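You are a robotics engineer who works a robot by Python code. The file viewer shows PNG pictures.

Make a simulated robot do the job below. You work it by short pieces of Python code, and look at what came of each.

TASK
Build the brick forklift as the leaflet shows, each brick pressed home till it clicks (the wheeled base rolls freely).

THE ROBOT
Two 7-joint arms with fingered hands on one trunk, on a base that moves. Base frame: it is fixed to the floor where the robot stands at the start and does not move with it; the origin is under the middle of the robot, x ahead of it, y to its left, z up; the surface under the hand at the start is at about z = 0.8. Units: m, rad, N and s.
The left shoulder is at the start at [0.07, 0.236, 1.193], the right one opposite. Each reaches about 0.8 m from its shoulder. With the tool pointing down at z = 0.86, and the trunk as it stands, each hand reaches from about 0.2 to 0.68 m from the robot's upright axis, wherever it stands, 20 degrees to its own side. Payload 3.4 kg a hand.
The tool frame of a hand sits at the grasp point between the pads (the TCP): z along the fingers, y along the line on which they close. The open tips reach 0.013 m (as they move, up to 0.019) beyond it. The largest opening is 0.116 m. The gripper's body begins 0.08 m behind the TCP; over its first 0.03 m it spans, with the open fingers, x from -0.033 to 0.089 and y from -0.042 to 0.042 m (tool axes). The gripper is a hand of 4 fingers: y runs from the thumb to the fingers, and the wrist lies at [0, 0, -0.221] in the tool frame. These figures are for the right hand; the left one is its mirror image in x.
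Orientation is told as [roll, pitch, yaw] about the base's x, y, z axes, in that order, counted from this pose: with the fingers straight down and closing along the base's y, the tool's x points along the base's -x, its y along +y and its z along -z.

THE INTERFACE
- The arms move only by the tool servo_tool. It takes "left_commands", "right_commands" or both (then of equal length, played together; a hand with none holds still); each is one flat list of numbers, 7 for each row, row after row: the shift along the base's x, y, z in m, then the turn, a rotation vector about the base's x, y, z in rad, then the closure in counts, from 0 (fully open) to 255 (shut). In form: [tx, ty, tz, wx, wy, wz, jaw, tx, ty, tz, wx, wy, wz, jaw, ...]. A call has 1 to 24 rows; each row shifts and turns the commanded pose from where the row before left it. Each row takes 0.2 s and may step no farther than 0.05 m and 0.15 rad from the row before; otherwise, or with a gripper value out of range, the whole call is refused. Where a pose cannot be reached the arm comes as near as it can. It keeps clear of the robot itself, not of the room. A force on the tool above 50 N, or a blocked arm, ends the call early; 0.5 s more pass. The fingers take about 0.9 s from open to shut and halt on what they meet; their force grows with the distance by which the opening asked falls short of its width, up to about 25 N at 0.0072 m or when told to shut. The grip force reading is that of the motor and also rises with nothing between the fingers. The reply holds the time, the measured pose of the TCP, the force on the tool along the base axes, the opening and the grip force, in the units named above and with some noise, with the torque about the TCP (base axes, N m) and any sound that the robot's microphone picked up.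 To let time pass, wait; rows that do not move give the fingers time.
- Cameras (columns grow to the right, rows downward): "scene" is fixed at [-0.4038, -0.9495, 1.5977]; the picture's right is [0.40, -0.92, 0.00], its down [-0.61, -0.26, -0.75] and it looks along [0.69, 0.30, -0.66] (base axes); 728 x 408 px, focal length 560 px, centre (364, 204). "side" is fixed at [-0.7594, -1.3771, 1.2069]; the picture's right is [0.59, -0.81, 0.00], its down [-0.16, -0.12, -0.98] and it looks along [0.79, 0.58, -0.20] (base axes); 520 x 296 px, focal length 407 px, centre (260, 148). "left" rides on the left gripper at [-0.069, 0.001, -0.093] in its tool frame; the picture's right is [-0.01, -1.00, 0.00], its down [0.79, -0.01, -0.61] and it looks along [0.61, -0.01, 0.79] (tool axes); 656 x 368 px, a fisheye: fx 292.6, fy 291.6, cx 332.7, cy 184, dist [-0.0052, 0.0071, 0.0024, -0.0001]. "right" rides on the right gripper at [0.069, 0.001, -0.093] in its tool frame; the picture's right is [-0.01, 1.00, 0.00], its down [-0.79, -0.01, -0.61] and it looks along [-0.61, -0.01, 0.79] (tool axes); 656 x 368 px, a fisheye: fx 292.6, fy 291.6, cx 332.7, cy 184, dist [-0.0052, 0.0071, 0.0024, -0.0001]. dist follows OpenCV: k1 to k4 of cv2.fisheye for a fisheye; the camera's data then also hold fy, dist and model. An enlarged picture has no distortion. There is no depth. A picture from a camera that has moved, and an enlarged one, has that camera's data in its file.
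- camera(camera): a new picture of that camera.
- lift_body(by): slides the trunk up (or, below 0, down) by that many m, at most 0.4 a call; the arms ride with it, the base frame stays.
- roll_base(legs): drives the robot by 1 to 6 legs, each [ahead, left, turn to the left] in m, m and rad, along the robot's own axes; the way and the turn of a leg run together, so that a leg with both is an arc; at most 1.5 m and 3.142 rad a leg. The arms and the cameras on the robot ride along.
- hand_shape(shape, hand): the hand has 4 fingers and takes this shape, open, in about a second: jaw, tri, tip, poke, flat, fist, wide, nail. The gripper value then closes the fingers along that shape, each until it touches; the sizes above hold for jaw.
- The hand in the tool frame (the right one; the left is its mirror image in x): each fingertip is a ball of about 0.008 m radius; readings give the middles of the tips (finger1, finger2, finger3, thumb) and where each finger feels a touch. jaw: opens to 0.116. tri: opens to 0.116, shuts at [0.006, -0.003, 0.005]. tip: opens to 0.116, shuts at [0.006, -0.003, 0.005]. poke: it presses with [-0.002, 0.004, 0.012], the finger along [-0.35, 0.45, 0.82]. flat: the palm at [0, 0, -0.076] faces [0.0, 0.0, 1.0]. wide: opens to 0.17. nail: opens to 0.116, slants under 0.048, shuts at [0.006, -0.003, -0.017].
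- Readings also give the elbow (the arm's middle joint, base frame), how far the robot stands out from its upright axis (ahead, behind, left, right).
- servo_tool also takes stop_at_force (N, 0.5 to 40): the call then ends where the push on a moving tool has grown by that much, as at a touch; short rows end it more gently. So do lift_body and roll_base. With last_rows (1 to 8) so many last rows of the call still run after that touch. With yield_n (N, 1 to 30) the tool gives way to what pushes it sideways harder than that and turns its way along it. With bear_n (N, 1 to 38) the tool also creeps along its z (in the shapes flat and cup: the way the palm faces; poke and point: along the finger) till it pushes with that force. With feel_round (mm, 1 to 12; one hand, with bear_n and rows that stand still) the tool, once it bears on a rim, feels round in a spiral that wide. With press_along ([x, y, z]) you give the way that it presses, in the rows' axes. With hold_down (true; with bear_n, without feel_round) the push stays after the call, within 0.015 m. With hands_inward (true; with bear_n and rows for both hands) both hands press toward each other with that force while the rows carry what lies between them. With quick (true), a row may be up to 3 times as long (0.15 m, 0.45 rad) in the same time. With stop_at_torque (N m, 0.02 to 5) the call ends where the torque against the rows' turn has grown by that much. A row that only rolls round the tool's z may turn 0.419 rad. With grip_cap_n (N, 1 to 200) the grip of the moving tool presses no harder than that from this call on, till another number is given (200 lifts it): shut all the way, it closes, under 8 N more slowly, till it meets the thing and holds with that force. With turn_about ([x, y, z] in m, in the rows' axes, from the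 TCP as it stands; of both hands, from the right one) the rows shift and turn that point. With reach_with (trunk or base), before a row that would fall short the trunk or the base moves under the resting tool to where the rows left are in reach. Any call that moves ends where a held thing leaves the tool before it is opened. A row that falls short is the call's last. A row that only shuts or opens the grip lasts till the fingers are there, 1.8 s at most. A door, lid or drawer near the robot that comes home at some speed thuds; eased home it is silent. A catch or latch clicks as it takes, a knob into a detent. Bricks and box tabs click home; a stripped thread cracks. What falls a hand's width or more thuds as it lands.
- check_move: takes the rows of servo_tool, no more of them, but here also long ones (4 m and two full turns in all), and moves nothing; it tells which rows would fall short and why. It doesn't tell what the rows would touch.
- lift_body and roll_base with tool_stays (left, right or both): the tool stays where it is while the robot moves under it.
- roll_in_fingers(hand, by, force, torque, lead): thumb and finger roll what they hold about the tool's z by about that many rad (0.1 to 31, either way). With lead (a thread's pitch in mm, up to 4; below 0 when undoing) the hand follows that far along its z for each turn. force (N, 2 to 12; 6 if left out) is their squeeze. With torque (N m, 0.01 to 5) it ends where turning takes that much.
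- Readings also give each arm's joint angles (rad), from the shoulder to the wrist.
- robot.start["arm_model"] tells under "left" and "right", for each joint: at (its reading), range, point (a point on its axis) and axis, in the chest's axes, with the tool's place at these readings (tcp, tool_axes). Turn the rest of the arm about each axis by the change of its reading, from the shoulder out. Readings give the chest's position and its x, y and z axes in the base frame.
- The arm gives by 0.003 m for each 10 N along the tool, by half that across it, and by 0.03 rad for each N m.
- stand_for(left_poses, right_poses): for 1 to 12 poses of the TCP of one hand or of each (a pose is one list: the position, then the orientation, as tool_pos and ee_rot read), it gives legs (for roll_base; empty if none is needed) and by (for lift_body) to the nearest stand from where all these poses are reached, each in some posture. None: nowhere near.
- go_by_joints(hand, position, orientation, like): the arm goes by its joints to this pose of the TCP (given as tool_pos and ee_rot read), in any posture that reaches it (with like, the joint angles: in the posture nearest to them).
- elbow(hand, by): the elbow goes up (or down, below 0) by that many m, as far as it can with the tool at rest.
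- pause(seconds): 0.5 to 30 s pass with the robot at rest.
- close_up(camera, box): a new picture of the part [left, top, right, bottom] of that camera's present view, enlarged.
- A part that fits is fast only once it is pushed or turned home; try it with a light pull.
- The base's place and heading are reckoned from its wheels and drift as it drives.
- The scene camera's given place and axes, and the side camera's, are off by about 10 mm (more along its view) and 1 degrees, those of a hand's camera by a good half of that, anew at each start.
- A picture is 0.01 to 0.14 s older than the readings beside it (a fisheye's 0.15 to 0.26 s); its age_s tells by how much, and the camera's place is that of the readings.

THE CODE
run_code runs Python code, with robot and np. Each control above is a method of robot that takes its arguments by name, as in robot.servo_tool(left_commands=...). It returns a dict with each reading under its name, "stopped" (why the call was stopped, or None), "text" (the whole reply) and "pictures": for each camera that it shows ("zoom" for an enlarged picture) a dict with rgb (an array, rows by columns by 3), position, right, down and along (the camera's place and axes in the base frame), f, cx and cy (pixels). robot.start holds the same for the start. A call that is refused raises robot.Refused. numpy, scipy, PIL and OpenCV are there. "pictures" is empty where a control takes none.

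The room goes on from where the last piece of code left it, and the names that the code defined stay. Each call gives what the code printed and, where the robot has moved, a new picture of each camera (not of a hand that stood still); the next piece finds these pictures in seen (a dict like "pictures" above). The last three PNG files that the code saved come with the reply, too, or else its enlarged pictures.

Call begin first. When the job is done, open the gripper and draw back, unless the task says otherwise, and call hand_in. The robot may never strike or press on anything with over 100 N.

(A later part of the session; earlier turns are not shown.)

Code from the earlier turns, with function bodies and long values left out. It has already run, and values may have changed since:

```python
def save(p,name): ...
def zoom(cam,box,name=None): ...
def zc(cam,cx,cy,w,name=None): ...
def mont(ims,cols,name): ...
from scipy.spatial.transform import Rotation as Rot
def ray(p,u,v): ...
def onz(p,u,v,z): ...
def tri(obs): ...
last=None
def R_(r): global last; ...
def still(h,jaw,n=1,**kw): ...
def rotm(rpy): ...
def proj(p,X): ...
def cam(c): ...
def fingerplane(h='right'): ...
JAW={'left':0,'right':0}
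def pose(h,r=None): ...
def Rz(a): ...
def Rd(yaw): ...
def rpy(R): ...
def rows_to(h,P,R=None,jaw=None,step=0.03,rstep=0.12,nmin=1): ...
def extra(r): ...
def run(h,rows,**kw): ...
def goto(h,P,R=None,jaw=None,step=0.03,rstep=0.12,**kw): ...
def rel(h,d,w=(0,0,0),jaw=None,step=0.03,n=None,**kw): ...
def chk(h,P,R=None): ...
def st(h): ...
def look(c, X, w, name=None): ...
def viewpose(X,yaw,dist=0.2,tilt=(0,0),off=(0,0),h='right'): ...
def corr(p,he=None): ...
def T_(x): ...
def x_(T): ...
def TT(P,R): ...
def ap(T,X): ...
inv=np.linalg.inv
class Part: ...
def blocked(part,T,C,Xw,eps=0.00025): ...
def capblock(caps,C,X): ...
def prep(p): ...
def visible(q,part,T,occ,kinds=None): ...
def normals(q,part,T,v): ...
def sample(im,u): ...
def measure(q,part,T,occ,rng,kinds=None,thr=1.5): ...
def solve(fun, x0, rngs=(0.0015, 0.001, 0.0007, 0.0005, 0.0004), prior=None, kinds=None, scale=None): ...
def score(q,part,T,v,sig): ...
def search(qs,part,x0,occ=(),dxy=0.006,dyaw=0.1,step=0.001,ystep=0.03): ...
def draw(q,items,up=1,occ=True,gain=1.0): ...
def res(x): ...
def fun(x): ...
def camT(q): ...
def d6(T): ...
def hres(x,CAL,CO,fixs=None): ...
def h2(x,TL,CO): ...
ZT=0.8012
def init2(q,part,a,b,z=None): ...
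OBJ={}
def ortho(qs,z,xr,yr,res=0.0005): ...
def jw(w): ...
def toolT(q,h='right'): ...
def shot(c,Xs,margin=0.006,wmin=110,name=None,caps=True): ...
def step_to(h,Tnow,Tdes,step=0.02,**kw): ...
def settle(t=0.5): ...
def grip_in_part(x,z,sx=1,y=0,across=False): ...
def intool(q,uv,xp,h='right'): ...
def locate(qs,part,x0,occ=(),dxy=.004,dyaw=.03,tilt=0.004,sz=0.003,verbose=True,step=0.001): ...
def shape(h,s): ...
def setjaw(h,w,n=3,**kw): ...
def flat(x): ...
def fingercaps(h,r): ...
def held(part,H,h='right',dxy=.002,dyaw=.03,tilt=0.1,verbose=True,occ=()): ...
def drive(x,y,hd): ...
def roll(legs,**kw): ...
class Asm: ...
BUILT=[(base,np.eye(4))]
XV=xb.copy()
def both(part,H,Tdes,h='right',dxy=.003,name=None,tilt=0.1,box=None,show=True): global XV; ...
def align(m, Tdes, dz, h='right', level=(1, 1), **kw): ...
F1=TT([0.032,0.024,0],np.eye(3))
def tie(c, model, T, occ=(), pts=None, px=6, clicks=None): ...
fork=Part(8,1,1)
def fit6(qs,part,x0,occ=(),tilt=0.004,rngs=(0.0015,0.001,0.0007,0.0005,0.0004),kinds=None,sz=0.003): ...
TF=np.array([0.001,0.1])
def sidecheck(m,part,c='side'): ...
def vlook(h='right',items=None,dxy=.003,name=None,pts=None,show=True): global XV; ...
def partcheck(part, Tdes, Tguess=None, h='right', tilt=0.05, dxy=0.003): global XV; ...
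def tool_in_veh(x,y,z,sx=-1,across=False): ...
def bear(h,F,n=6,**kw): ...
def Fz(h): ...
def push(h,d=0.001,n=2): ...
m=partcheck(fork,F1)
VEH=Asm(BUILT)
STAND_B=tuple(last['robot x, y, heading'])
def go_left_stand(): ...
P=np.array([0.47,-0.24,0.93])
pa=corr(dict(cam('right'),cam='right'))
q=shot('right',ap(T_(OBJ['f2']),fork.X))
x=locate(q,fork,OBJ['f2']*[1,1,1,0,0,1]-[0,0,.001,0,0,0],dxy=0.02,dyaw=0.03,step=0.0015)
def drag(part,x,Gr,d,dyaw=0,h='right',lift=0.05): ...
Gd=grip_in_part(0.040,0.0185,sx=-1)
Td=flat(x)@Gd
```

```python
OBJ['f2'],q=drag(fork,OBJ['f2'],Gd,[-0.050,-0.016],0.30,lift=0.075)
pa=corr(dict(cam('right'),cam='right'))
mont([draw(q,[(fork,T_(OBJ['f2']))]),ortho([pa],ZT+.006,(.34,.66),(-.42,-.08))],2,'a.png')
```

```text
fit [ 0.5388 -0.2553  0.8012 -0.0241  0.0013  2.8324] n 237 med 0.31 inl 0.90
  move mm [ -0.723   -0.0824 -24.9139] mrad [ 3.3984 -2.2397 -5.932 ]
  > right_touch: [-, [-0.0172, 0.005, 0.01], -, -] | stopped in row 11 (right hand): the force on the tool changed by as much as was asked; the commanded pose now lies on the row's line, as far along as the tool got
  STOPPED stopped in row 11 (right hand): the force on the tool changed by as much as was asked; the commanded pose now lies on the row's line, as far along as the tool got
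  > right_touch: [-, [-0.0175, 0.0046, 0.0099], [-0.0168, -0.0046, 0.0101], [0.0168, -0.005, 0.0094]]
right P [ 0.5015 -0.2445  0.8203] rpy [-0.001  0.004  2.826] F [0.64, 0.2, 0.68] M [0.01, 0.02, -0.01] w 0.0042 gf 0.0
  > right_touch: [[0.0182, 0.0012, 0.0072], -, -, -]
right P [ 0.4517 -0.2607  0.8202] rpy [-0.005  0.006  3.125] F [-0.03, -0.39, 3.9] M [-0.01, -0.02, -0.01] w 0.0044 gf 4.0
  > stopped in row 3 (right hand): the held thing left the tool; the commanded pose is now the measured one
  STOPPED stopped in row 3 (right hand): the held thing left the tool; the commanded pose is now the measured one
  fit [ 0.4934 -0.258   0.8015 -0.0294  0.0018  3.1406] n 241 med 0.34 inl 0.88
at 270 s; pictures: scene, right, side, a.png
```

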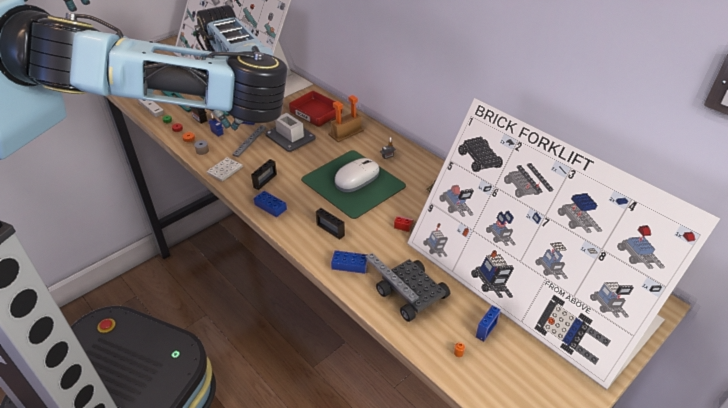

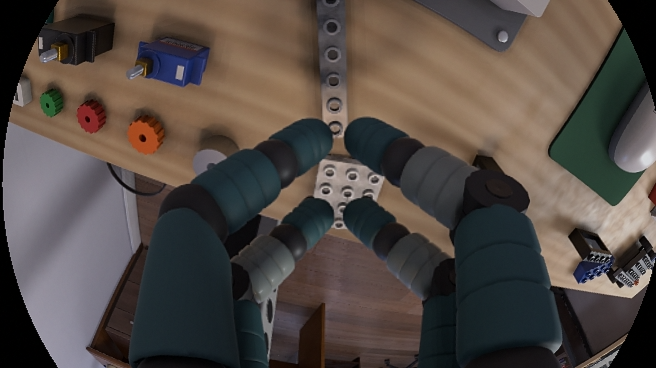

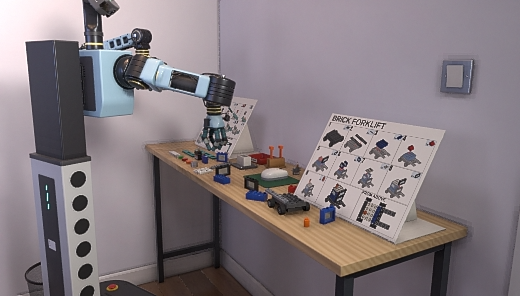

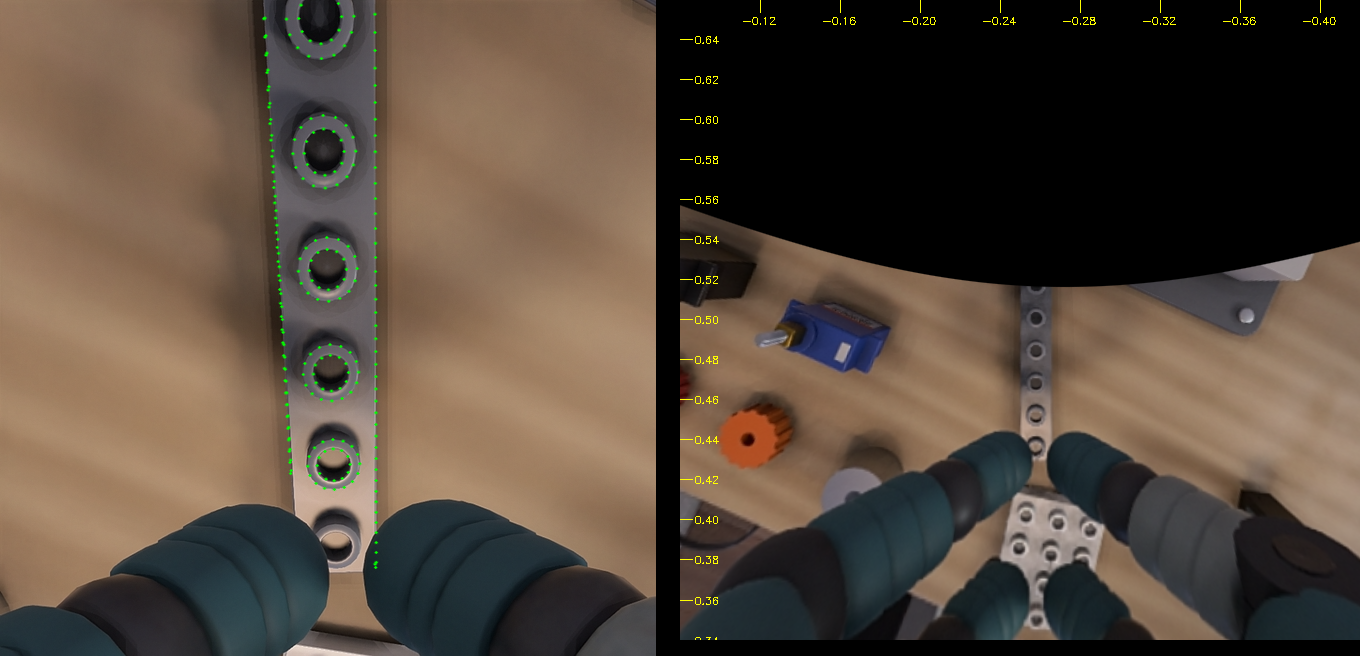

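```python
_vis=visible
def visible(q,part,T,occ,kinds=None):
    v=_vis(q,part,T,occ,kinds); k=(part.K==3)&v
    if k.any():
        d=ap(inv(T),q['position'])-part.X[k]; d/=np.linalg.norm(d,axis=1)[:,None]; t=part.T[k]
        v[np.where(k)[0][np.abs(d[:,0]*t[:,1]-d[:,1]*t[:,0])<0.2]]=False
    return v
def nailpick(part,x,Gn,w,h='right',cap=5,up=0.045):
    Td=flat(x)@Gn
    goto(h,Td[:3,3]+[0,0,up],Td[:3,:3]); settle()
    q=shot(h,ap(flat(x),part.X)); x=locate(q,part,x*[1,1,1,0,0,1]); Td=flat(x)@Gn; Td[2,3]+=0.005
    r=step_to(h,toolT(q,h),Td,step=0.005,stop_at_force=3); settle(); st(h)
    if r['stopped']: return None
    q=shot(h,ap(flat(x),part.X)); x=locate(q,part,x*[1,1,1,0,0,1]); Td=flat(x)@Gn; Td[2,3]+=0.001
    step_to(h,toolT(q,h),Td,step=0.002,stop_at_force=3)
    bear(h,3,8)
    q=shot(h,ap(flat(x),part.X)); x=locate(q,part,x*[1,1,1,0,0,1]); print('  tool in part',x_(inv(T_(x))@toolT(q,h)))
    run(h,[[0,0,0,0,0,0,255]]*4,grip_cap_n=cap,bear_n=3); st(h)
    q=shot(h,ap(flat(x),part.X)); x2=locate(q,part,x*[1,1,1,0,0,1],tilt=0.05); H=inv(toolT(q,h))@T_(x2); print('  tool in part',x_(inv(H)))
    rel(h,[0,0,0.016],n=4); settle(2); st(h)
    H,q=held(part,TT([0,0,0.003],np.eye(3))@H,h); mont([draw(q,[(part,toolT(q,h)@H)])],1,'a.png'); return H
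shape('right','nail'); setjaw('right',0.025,4)
H=nailpick(fork,OBJ['f2'],grip_in_part(0.041,-0.0085,sx=-1),0.025)
```

```text
fit [ 0.4935 -0.2586  0.8013 -0.0029 -0.0022  3.1413] n 264 med 0.30 inl 0.87
  move mm [  0.0012  -3.1512 -40.7358] mrad [ 5.06    0.8666 -1.348 ]
right P [ 0.452  -0.2614  0.796 ] rpy [-0.004 -0.001  3.143] F [0.27, -0.28, 0.16] M [0.05, 0.01, -0.01] w 0.0247 gf 0.0
  fit [ 0.4933 -0.2593  0.8004 -0.0052 -0.0028  3.1409] n 266 med 0.24 inl 0.92
  move mm [-0.1189 -0.0388 -3.8792] mrad [-3.9934 -3.4324 -1.3191]
  > right_touch: [-, -, [-0.0182, -0.0193, -0.0089], [0.0177, -0.019, -0.0085]]
right P [ 0.4523 -0.2603  0.7911] rpy [0.001 0.003 3.141] F [0.36, -0.31, 2.33] M [0.01, 0.06, -0.03] w 0.0257 gf 0.1
  fit [ 0.4938 -0.2591  0.8022 -0.0049 -0.0019  3.1415] n 264 med 0.27 inl 0.92
  tool in part [ 0.0414 -0.0002 -0.01    3.1335 -0.0017 -3.1407]
  > right_touch: [[0.0192, 0.0086, -0.0145], [-0.0191, 0.0085, -0.0147], [-0.0186, -0.0074, -0.0159], [0.0193, -0.0076, -0.0143]]
right P [ 0.4523 -0.2607  0.791 ] rpy [0.001 0.003 3.14 ] F [-0.27, -0.53, 3.25] M [-0.02, 0.0, -0.04] w 0.012 gf 4.2
  fit [ 0.4937 -0.2592  0.8023 -0.0084 -0.0035  3.1424] n 213 med 0.22 inl 0.91
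  tool in part [ 0.0412  0.0003 -0.0102  3.129  -0.0035  3.1412]
  > right_touch: [[0.0193, 0.0035, -0.0083], [-0.0148, 0.0049, -0.0099], [-0.0139, -0.004, -0.0089], [0.0197, -0.0049, -0.0077]] | stopped in row 4 (right hand): the held thing left the tool; the commanded pose is now the measured one
  STOPPED stopped in row 4 (right hand): the held thing left the tool; the commanded pose is now the measured one
right P [ 0.4506 -0.2591  0.7995] rpy [0.001 0.003 3.141] F [0.01, -0.09, 1.22] M [-0.02, 0.02, 0.04] w 0.0 gf 5.4
  fit [ 0.4932 -0.2608  0.8045  0.0649 -0.0624 -3.1682] n 126 med 0.73 inl 0.62
  in hand [ 72.7899 -59.6372 -26.4163] mrad; tool in part [ 0.0422 -0.0023 -0.0069 -3.0821 -0.064  -3.118 ]
at 285 s; pictures: scene, right, side, a.png
```

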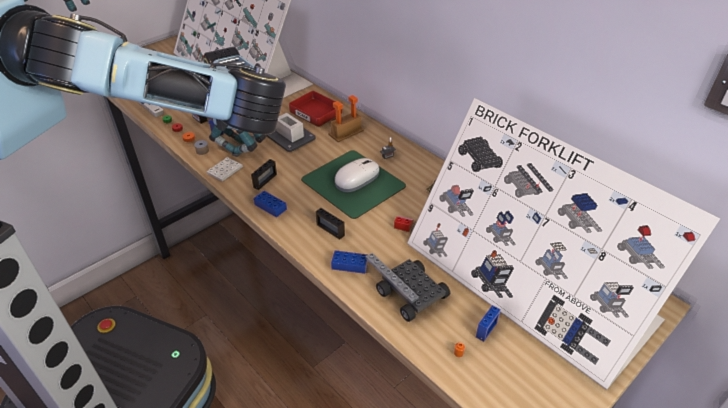

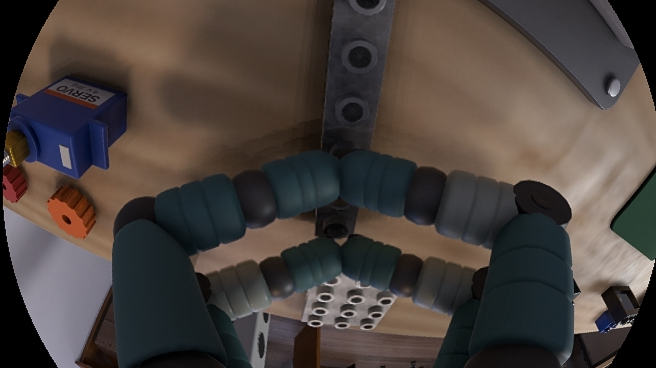

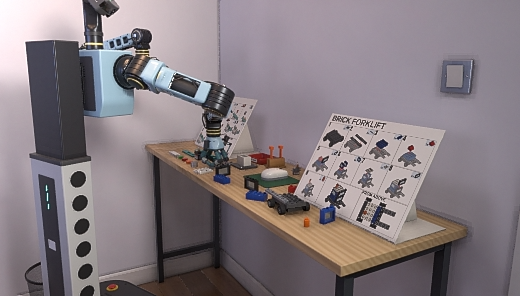

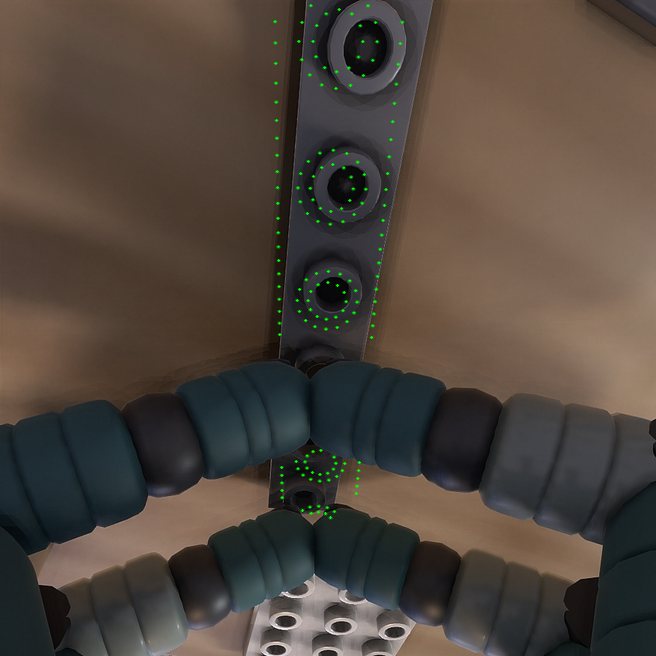

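```python
rel('right',[0,0,0.015],n=5); setjaw('right',0.025,4); settle()
q=shot('right',ap(flat(OBJ['f2']),fork.X)); x=locate(q,fork,OBJ['f2']*[1,1,1,0,0,1],dxy=.006,dyaw=.16); OBJ['f2']=x
def nailpick(part,x,Gn,h='right',cap=5,up=0.045):
    Td=flat(x)@Gn
    goto(h,Td[:3,3]+[0,0,up],Td[:3,:3]); settle()
    q=shot(h,ap(flat(x),part.X)); x=locate(q,part,x*[1,1,1,0,0,1]); Td=flat(x)@Gn; Td[2,3]+=0.005
    r=step_to(h,toolT(q,h),Td,step=0.005,stop_at_force=3); settle(); st(h)
    if r['stopped']: return None
    q=shot(h,ap(flat(x),part.X)); x=locate(q,part,x*[1,1,1,0,0,1]); Td=flat(x)@Gn; Td[2,3]+=0.001
    step_to(h,toolT(q,h),Td,step=0.002,stop_at_force=3)
    bear(h,3,8)
    q=shot(h,ap(flat(x),part.X)); x=locate(q,part,x*[1,1,1,0,0,1]); print('  tool in part',x_(inv(T_(x))@toolT(q,h)))
    run(h,[[0,0,0,0,0,0,255]]*4,grip_cap_n=cap,bear_n=3); st(h)
    for k in range(10):
        run(h,[[0,0,0.0006,0,0,0,255]]+[[0,0,0,0,0,0,255]]*4); print('   ',k,last[h+'_gripper_width'],last[h+'_finger_force'],Fz(h))
        if k>3 and Fz(h)<0.4: break
    q=shot(h,ap(flat(x),part.X)); x2=locate(q,part,x*[1,1,1,0,0,1],tilt=0.05); H=inv(toolT(q,h))@T_(x2); print('  tool in part',x_(inv(H)))
    rel(h,[0,0,0.004],n=8); rel(h,[0,0,0.008],n=8); settle(2); st(h)
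    H,q=held(part,H,h); mont([draw(q,[(part,toolT(q,h)@H)],gain=1.4)],1,'a.png'); return H
print(x)
H=nailpick(fork,OBJ['f2'],grip_in_part(0.041,-0.0085,sx=-1),up=0.025)
```

```text
fit [ 0.4926 -0.2627  0.8017 -0.0109  0.0011  3.033 ] n 261 med 0.24 inl 0.92
[ 0.4926 -0.2627  0.8017 -0.0109  0.0011  3.033 ]
  fit [ 0.4924 -0.2624  0.8016 -0.0105 -0.0026  3.0331] n 263 med 0.26 inl 0.91
  move mm [  0.8417  -1.4747 -20.334 ] mrad [ 1.9325 -2.9839 -3.7733]
right P [ 0.4515 -0.2596  0.7986] rpy [0.003 0.    3.035] F [-0.15, 0.51, -0.06] M [0.01, 0.0, 0.01] w 0.0249 gf 0.0
  fit [ 0.4935 -0.2624  0.801  -0.0021 -0.0024  3.0333] n 266 med 0.25 inl 0.93
  move mm [-0.0069  0.4909 -4.2964] mrad [ 3.2077 -2.6971 -3.6948]
  > right_touch: [-, [-0.0215, 0.0181, -0.0077], -, [0.017, -0.0185, -0.0078]]
right P [ 0.4539 -0.2579  0.7923] rpy [-0.003  0.004  3.029] F [-0.01, 0.29, 2.09] M [-0.03, 0.04, -0.01] w 0.025 gf 0.1
  fit [ 0.4924 -0.2627  0.8006 -0.0048 -0.003   3.0326] n 264 med 0.23 inl 0.93
  tool in part [ 0.0408 -0.0008 -0.0099  3.1389 -0.0068  3.1386]
  > right_touch: [[0.0192, 0.0076, -0.0145], [-0.019, 0.0076, -0.0156], [-0.0191, -0.008, -0.0131], [0.0195, -0.0068, -0.0132]]
right P [ 0.4536 -0.2579  0.7922] rpy [-0.001  0.008  3.028] F [-0.1, 0.02, 3.17] M [-0.03, -0.02, -0.01] w 0.0109 gf 5.2
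  > right_touch: [[0.019, 0.0072, -0.0138], [-0.0186, 0.008, -0.0138], [-0.0183, -0.0066, -0.0142], [0.0184, -0.0073, -0.0139]]
    0 0.0103 4.9 3.23
  > right_touch: [[0.0203, 0.0081, -0.0119], [-0.0183, 0.0078, -0.0126], [-0.019, -0.0071, -0.0117], [0.0168, -0.0068, -0.0122]]
    1 0.008 4.8 3.81
  > right_touch: [[0.0205, 0.0084, -0.0128], [-0.0176, 0.0082, -0.0124], [-0.0189, -0.0079, -0.0114], [0.0169, -0.0072, -0.0112]]
    2 0.0085 4.9 4.82
  > right_touch: [[0.0201, 0.0075, -0.0122], [-0.0177, 0.0084, -0.0119], [-0.0194, -0.0078, -0.0117], [0.0163, -0.0074, -0.011]]
    3 0.0084 5.4 2.16
  > right_touch: [[0.0206, 0.0083, -0.0113], [-0.0169, 0.0078, -0.011], [-0.0193, -0.0072, -0.0128], [0.0166, -0.0062, -0.0116]]
    4 0.0084 5.2 2.68
  > right_touch: [[0.0187, 0.0087, -0.0096], [-0.0139, 0.0074, -0.0104], [-0.0187, -0.008, -0.0111], [0.0173, -0.0075, -0.0098]]
    5 0.0076 4.4 0.2
  fit [ 0.4923 -0.2633  0.8011 -0.0156 -0.0034  3.0158] n 187 med 0.21 inl 0.90
  tool in part [ 0.0411  0.0004 -0.0071  3.1286 -0.004  -3.1285]
  > right_touch: [[0.0191, 0.0079, -0.0102], [-0.0143, 0.0077, -0.0102], [-0.0187, -0.0073, -0.0112], [0.0167, -0.0078, -0.0099]]
  > right_touch: [[0.018, 0.008, -0.0111], [-0.0137, 0.0079, -0.0098], [-0.0179, -0.0071, -0.0101], [0.0181, -0.0078, -0.0109]]
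right P [ 0.4529 -0.2583  0.8059] rpy [-0.003  0.004  3.027] F [-0.11, -0.04, 0.13] M [0.03, 0.0, -0.02] w 0.0074 gf 4.7
  fit [ 0.4935 -0.2627  0.8137 -0.022   0.0046  3.0276] n 188 med 0.27 inl 0.89
  in hand [-6.0898  5.6776  9.7816] mrad; tool in part [ 0.0412  0.0004 -0.0067  3.1225  0.0018 -3.1383]
at 309 s; pictures: scene, right, side, a.png
```

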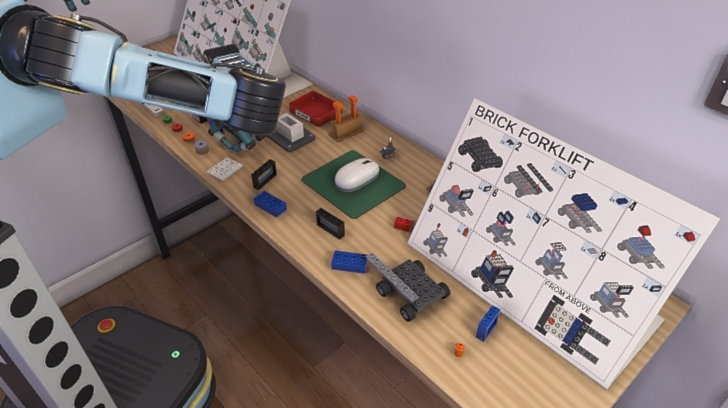

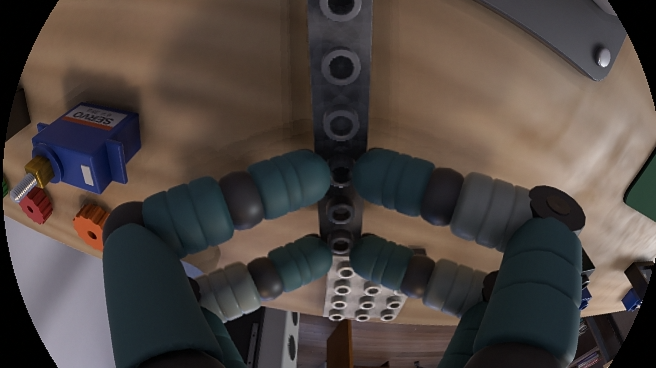

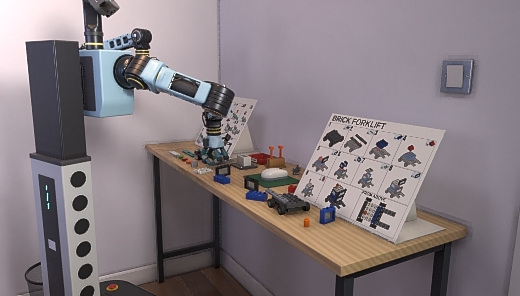

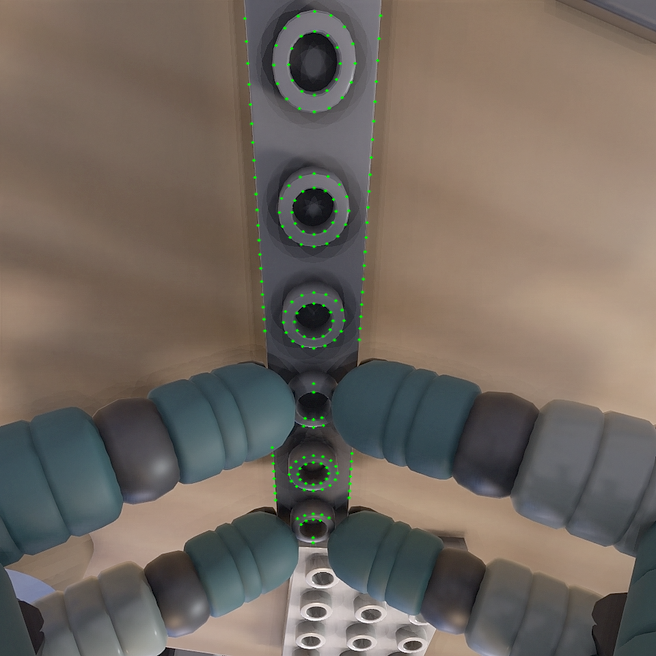

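```python
def run(h,rows,**kw):
    for i in range(0,len(rows),24):
        r=R_(robot.servo_tool(**{h+'_commands':[float(x) for row in rows[i:i+24] for x in row]},**kw))
        JAW[h]=rows[min(i+23,len(rows)-1)][6]
        e=' | '.join(s for s in extra(r).split(' | ') if '_touch' not in s and s!=r['stopped'])
        if e: print('  >',e)
        if r['stopped']: print('  STOPPED',r['stopped'][:110]); break
    return r
def touch(h): print('  touch',last.get(h+'_touch'))
rel('right',[0,0,0.105],step=0.006)
goto('right',[0.485,-0.23,0.912],Rd(1.468),step=0.01,rstep=0.06); st('right'); touch('right')
def go_build_stand():
    x0,y0,h0=last['robot x, y, heading']
    roll([[0,0,STAND_B[2]-h0]])
    a,l,t=drive(*STAND_B); roll([[a,l,t]])
go_build_stand(); st('right')
F2=TT([0.032,-0.024,0],np.eye(3))
Td=T_(XV)@TT([-0.02,0.01,0.06],np.eye(3))@F2@inv(H)
goto('right',[*Td[:2,3],0.912],Td[:3,:3],step=0.012); goto('right',Td[:3,3],step=0.01); settle()
q=shot('right',ap(T_(XV),VEH.X),margin=0.015); XV=locate(q,VEH,XV*[1,1,1,0,0,1],occ=[(fork,toolT(q)@H)],dxy=0.012,dyaw=0.03,step=0.0015)
m=both(fork,H,F2,tilt=TF,name='a.png')
```

```text
right P [ 0.4844 -0.2302  0.9117] rpy [0.001 0.002 1.463] F [-0.3, 0.0, 0.0] M [-0.01, 0.0, 0.02] w 0.0067 gf 4.9
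  touch [[0.0209, 0.0091, -0.0097], [-0.015, 0.0078, -0.0101], [-0.0144, -0.0071, -0.0096], [0.0192, -0.0076, -0.0096]]
robot [0.0537, 0.0012, -0.427] None right_touch: [[0.0145, 0.0066, -0.0105], [-0.0159, 0.0055, -0.0133], [-0.0147, -0.0073, -0.0097], [0.0172, -0.0071, -0.01]]
robot [-0.1458, -0.5357, -0.414] None right_touch: [[0.0151, 0.0067, -0.0104], [-0.0157, 0.0052, -0.0137], [-0.0138, -0.0072, -0.0095], [0.0166, -0.0072, -0.0094]]
right P [ 0.1594 -0.922   0.9093] rpy [0.001 0.001 1.049] F [-0.7, -0.4, -0.3] M [0.03, 0.01, 0.02] w 0.0054 gf 4.8
  fit [ 0.2001 -0.7834  0.8339 -0.0291  0.0126  1.0468] n 409 med 0.39 inl 0.89
  fit [ 0.2233 -0.7824  0.8921  0.0001  0.0007  1.0489] n 143 med 0.40 inl 0.66
  fit [ 0.2001 -0.7833  0.8338 -0.0299  0.0122  1.0465] n 434 med 0.43 inl 0.89
  part off its seat (vehicle axes) mm [-20.24   2.62  57.81] mrad [ 30.  -11.6   2.2]
at 330 s; pictures: scene, right, left, side, a.png
```

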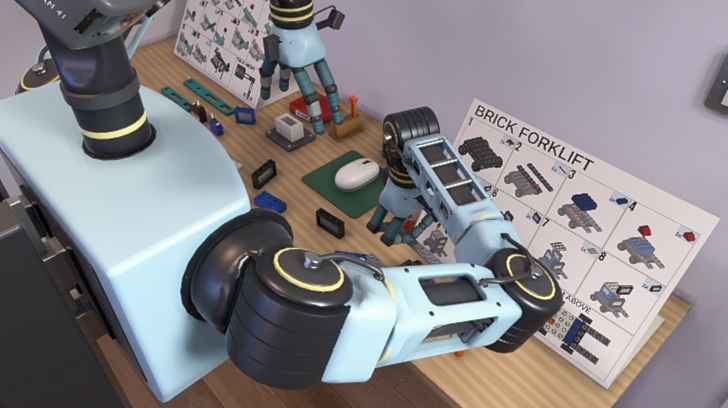

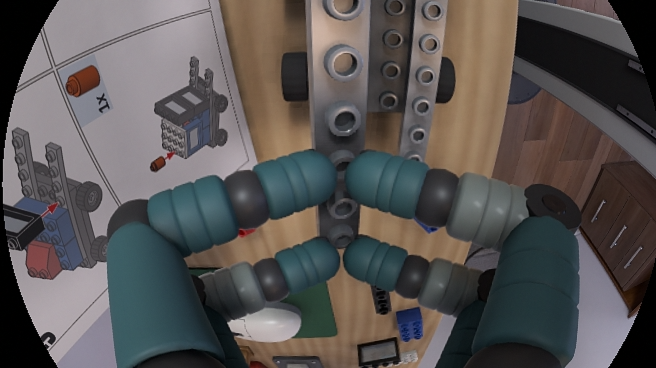

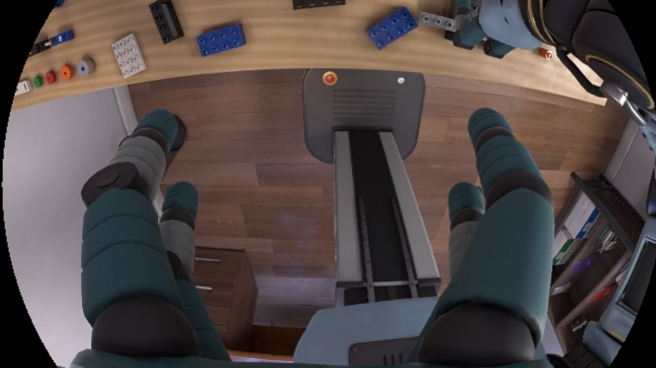

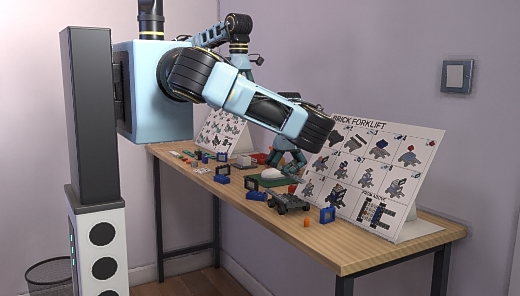

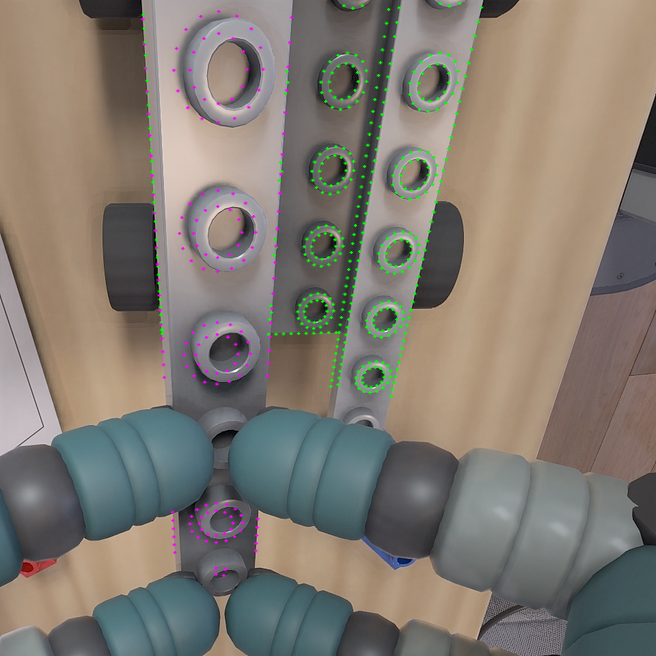

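```python
q=m['q']; best=None
for r0 in (-0.45,-0.35,-0.25,-0.15):
  for dz in (0,-0.001):
    x0=x_(m['Tp']@TT([0,0,0.004+dz],np.eye(3))@TT([0,0,0],Rot.from_rotvec([r0,0,0]).as_matrix())@TT([0,0,-0.004],np.eye(3)))
    x0=search([q],fork,x0,dxy=0.002,dyaw=0.015,ystep=0.015,step=0.0005); x1,i=fit6([q],fork,x0,tilt=0.3); print(r0,x1,i['n'],i['med'],i['inl'])
    if best is None or i['med']<best[0]: best=(i['med'],x1)
Tp=T_(best[1]); H=inv(toolT(q))@Tp; print(x_(inv(H)))
XV=locate(q,VEH,XV*[1,1,1,0,0,1],occ=[(fork,Tp)],dxy=0.004,tilt=0.001)
st('right'); touch('right')
mont([draw(q,[(VEH,T_(XV)),(fork,Tp)],gain=1.2),zc('side',290,185,87)],2,'a.png')
```

```text
-0.45 [ 0.2258 -0.783   0.891  -0.3679 -0.0067  1.067 ] 153 0.8999625643852004 0.5163398692810458
-0.45 [ 0.2266 -0.7836  0.8918 -0.4962  0.      1.0635] 150 0.8586518410674149 0.56
-0.35 [ 0.2243 -0.7823  0.8907 -0.2557 -0.0044  1.0485] 168 0.24252956683239796 0.8392857142857143
-0.35 [ 0.2243 -0.7823  0.8907 -0.2556 -0.0046  1.0484] 168 0.24745951041726896 0.8333333333333334
-0.25 [ 0.2243 -0.7823  0.8908 -0.2572 -0.0025  1.0488] 168 0.2369360994431361 0.8452380952380952
-0.25 [ 0.2243 -0.7823  0.8907 -0.2555 -0.0046  1.0484] 168 0.24738962785990798 0.8333333333333334
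-0.15 [ 0.2239 -0.784   0.8942 -0.255   0.0455  1.0575] 169 0.5104236833581945 0.6627218934911243
-0.15 [ 0.2243 -0.7823  0.8907 -0.2555 -0.0046  1.0484] 168 0.24900419245821348 0.8333333333333334
[ 0.0413  0.0032 -0.004   2.871   0.0008 -3.1302]
  fit [ 0.1997 -0.783   0.8323 -0.0004 -0.0002  1.0422] n 397 med 0.32 inl 0.94
right P [ 0.2433 -0.7469  0.8864] rpy [0.013 0.001 1.058] F [-0.22, -0.11, -0.13] M [-0.01, -0.01, 0.01] w 0.0042 gf 5.6
  touch [[0.0177, 0.0052, -0.0115], [-0.015, 0.0048, -0.0111], [-0.0146, -0.0043, -0.0122], [0.0161, -0.0074, -0.0102]]
at 330 s; pictures: a.png
```

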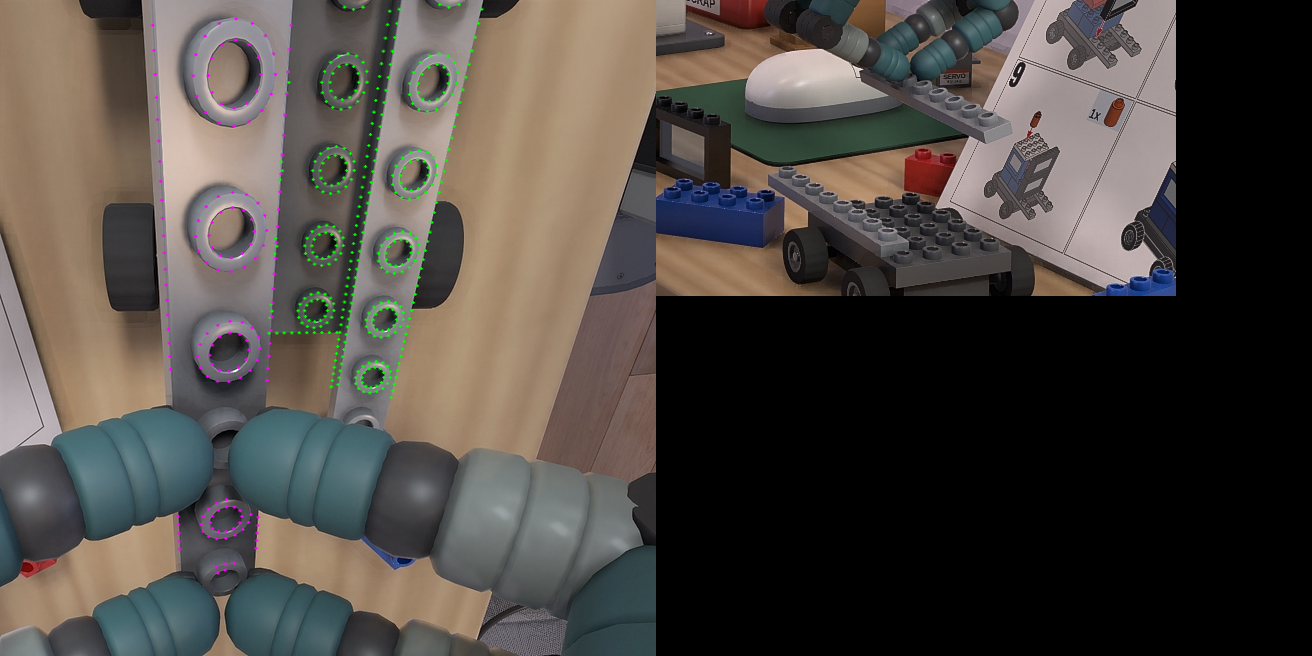

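```python
m=dict(q=q,Tt=toolT(q),Tp=Tp,Tv=T_(XV),H=H)
Tw=m['Tv']@TT([0,0,0.014],np.eye(3))@F2@TT([0,0,0],Rot.from_rotvec([-0.06,0,0]).as_matrix())
step_to('right',m['Tt'],Tw@inv(H),step=0.004); settle(); st('right'); touch('right')
m=both(fork,H,F2,tilt=0.2); print(x_(inv(m['H'])))
mont([m['im'],sidecheck(m,fork)],2,'a.png')
```

```text
move mm [ 11.6917  15.1923 -44.0974] mrad [ 96.67   171.429   -6.2885]
right P [ 0.2554 -0.731   0.8439] rpy [ 0.213 -0.004  1.054] F [-0.1, -0.19, 0.18] M [0.0, -0.05, 0.0] w 0.0041 gf 5.3
  touch [[0.0184, 0.0048, -0.0122], [-0.0148, 0.0053, -0.0107], [-0.0148, -0.0053, -0.0116], [0.0162, -0.0064, -0.0098]]
  fit [ 0.2377 -0.7668  0.8464 -0.0534 -0.01    1.0396] n 174 med 0.30 inl 0.86
  fit [ 0.2007 -0.7831  0.833  -0.0006 -0.0001  1.0416] n 394 med 0.39 inl 0.86
  part off its seat (vehicle axes) mm [ 0.78  0.24 13.41] mrad [-52.8  -9.8  -2.3]
[ 0.0412  0.0032 -0.004   2.8731 -0.0035 -3.1282]
  tied side (np.float64(6.0), np.float64(-5.0)) n 918 med 0.73 inl 0.65
at 333 s; pictures: scene, right, side, a.png
```

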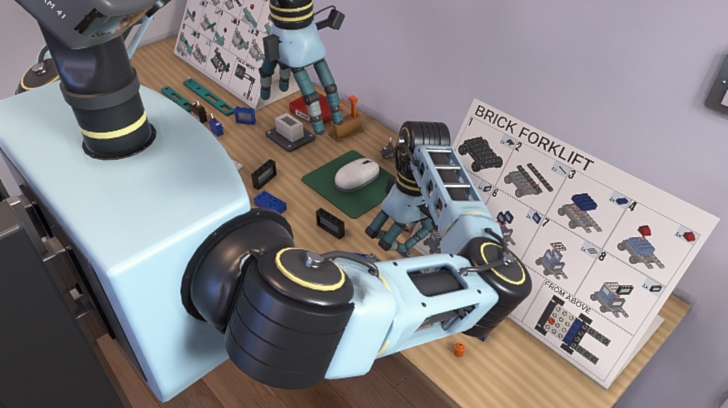

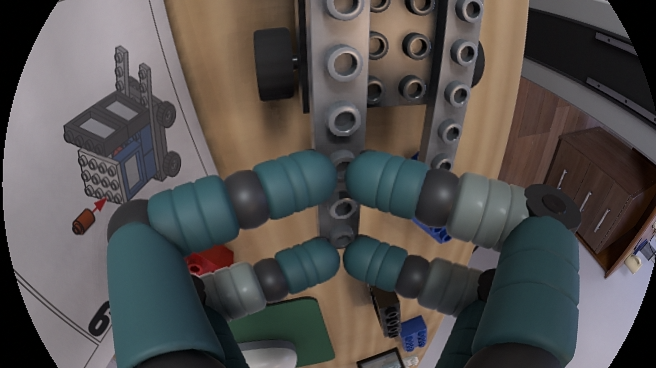

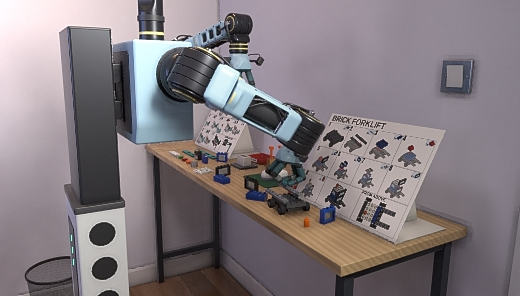

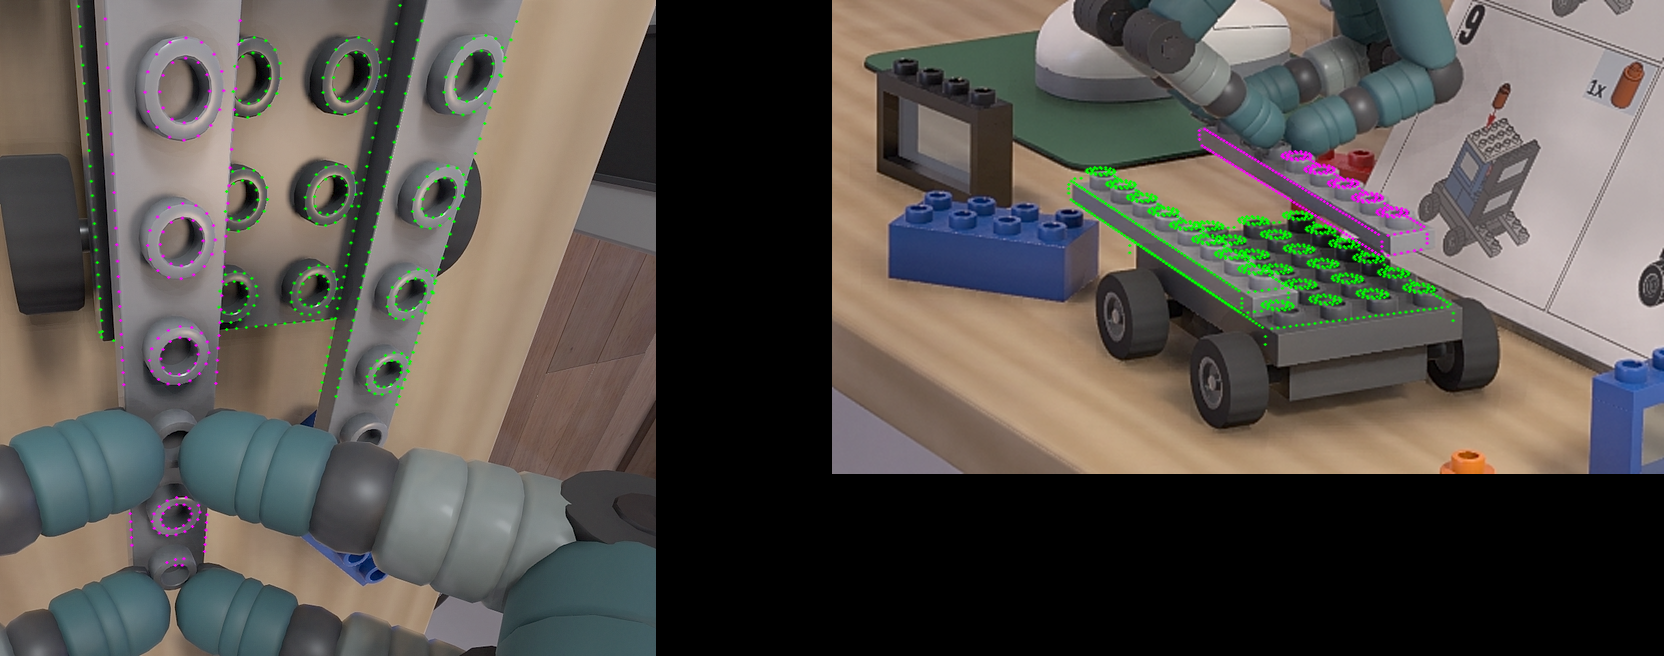

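```python
BUILT[1]=(fork,TT([0.032,0.024,-0.00035],np.eye(3))); VEH=Asm(BUILT)
m=both(fork,m['H'],F2,tilt=0.2)
align(m,F2,0.0075,level=(0,1),step=0.002); settle(0.8)
m=both(fork,m['H'],F2,tilt=0.2,show=False); st('right')
for dz in (0.0058,0.0047,0.0038):
    align(m,F2,dz,level=(0,0),step=0.001); settle(0.8)
    m=both(fork,m['H'],F2,tilt=0.2,show=False); st('right'); print('   tool in part',x_(inv(m['H'])))
    if Fz('right')>0.9: break
qs=tie('side',VEH,m['Tv'],[(fork,m['Tp'])],px=14)
mont([m['im'],sidecheck(m,fork)],2,'a.png')
```

```text
fit [ 0.2377 -0.7668  0.8464 -0.053  -0.01    1.0396] n 173 med 0.29 inl 0.86
  fit [ 0.2007 -0.7831  0.8333  0.0028 -0.0003  1.0412] n 373 med 0.45 inl 0.84
  part off its seat (vehicle axes) mm [ 0.85  0.35 13.18] mrad [-55.9  -9.7  -1.8]
  move mm [-0.2163 -0.9093 -6.0844] mrad [-8.3896  4.9109  1.5956]
  part off its seat (vehicle axes) mm [0.29 0.31 7.91] mrad [-54.6   3.6  -1.2]
right P [ 0.2556 -0.7314  0.8369] rpy [0.213 0.01  1.053] F [0.0, -0.01, -0.16] M [-0.01, -0.02, -0.01] w 0.0041 gf 5.0
  move mm [ 0.0768 -0.3862 -2.1131] mrad [-0.026   0.0177  1.2039]
  part off its seat (vehicle axes) mm [ 0.02 -0.17  6.38] mrad [-57.2   3.   -1.7]
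right P [ 0.2547 -0.7313  0.8359] rpy [0.213 0.01  1.053] F [-0.19, 0.11, -0.04] M [-0.04, -0.02, 0.0] w 0.0041 gf 5.0
   tool in part [ 0.0411  0.0032 -0.004   2.8762 -0.0042 -3.1281]
  move mm [-0.2276  0.1064 -1.6832] mrad [-0.035   0.0232  1.7488]
  part off its seat (vehicle axes) mm [-0.28  0.9   4.61] mrad [-55.6   3.1  -1.1]
right P [ 0.2535 -0.7325  0.8331] rpy [0.213 0.008 1.053] F [0.15, 0.15, -0.08] M [0.0, -0.02, -0.02] w 0.0041 gf 5.0
   tool in part [ 0.0412  0.0031 -0.004   2.8764 -0.0042 -3.1282]
  move mm [ 0.8736 -0.1961 -0.8152] mrad [-0.0211  0.0149  1.1412]
  part off its seat (vehicle axes) mm [ 0.11 -0.01  3.53] mrad [-59.3   1.7  -7.7]
right P [ 0.2546 -0.7309  0.8332] rpy [0.213 0.01  1.053] F [0.32, 0.02, 0.41] M [-0.01, 0.01, 0.01] w 0.0041 gf 4.8
   tool in part [ 0.0411  0.0032 -0.004   2.8748 -0.0056 -3.1286]
  tied side (np.float64(4.0), np.float64(2.0)) n 853 med 0.49 inl 0.77
  tied side (np.float64(1.0), np.float64(0.0)) n 850 med 0.52 inl 0.77
at 340 s; pictures: scene, right, side, a.png
```

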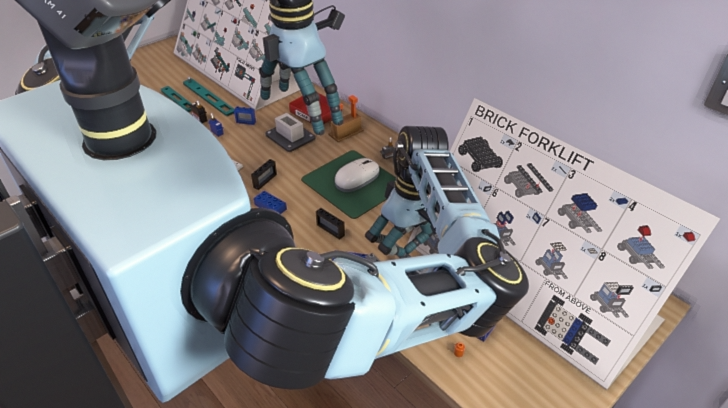

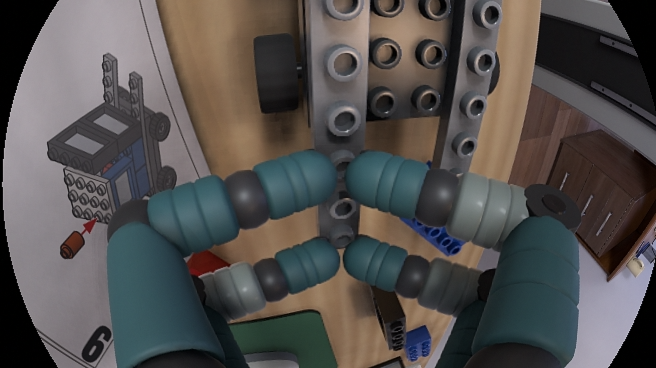

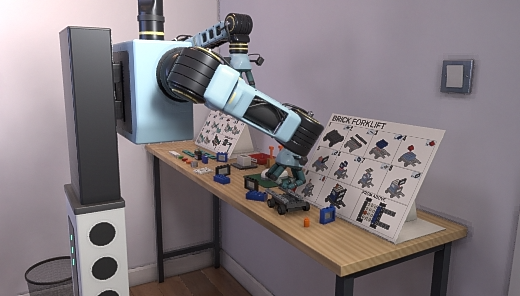

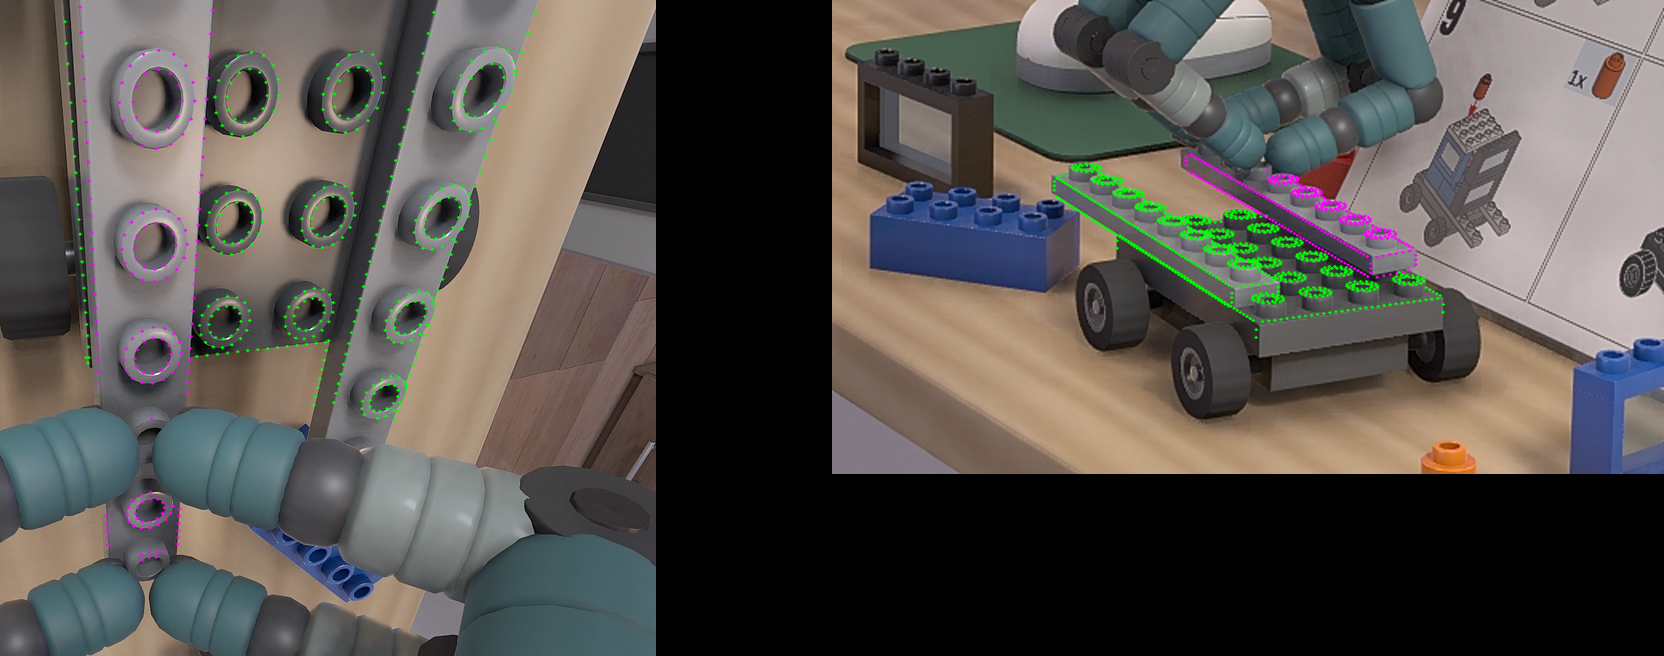

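```python
align(m,F2,0.0028,level=(0,0),step=0.001); settle(0.8)
m=both(fork,m['H'],F2,tilt=0.2,show=False); st('right'); print('   tool in part',x_(inv(m['H'])))
run('right',[[0,0,0,0,0,0,jw(w)] for w in (0.008,0.008,0.011,0.014,0.017,0.019,0.019)],stop_at_force=3); settle(); st('right'); touch('right')
m=partcheck(fork,F2,inv(m['Tv'])@m['Tp'],tilt=0.2)
mont([m['im'],sidecheck(m,fork)],2,'a.png')
```

```text
move mm [-0.3555  0.0561 -0.7382] mrad [-0.1486  0.0903  7.7   ]
  part off its seat (vehicle axes) mm [ 0.11 -0.09  3.36] mrad [-48.8   8.   -2.9]
right P [ 0.2556 -0.7313  0.8315] rpy [0.211 0.01  1.059] F [-1.0, 0.49, 0.59] M [-0.02, -0.04, -0.02] w 0.0041 gf 4.9
   tool in part [ 0.0412  0.0031 -0.004   2.886  -0.0018 -3.1234]
right P [ 0.2557 -0.7314  0.8313] rpy [0.211 0.01  1.061] F [-0.47, 0.09, 0.08] M [-0.04, 0.02, 0.01] w 0.0183 gf 0.0
  touch None
  off its seat mm [ 0.07 -0.06  3.86] mrad [-28.3  65.3  -4.6] | n 386 262 inl 0.80 0.89
  tied side (np.float64(2.0), np.float64(0.0)) n 880 med 0.50 inl 0.78
at 343 s; pictures: scene, right, side, a.png
```

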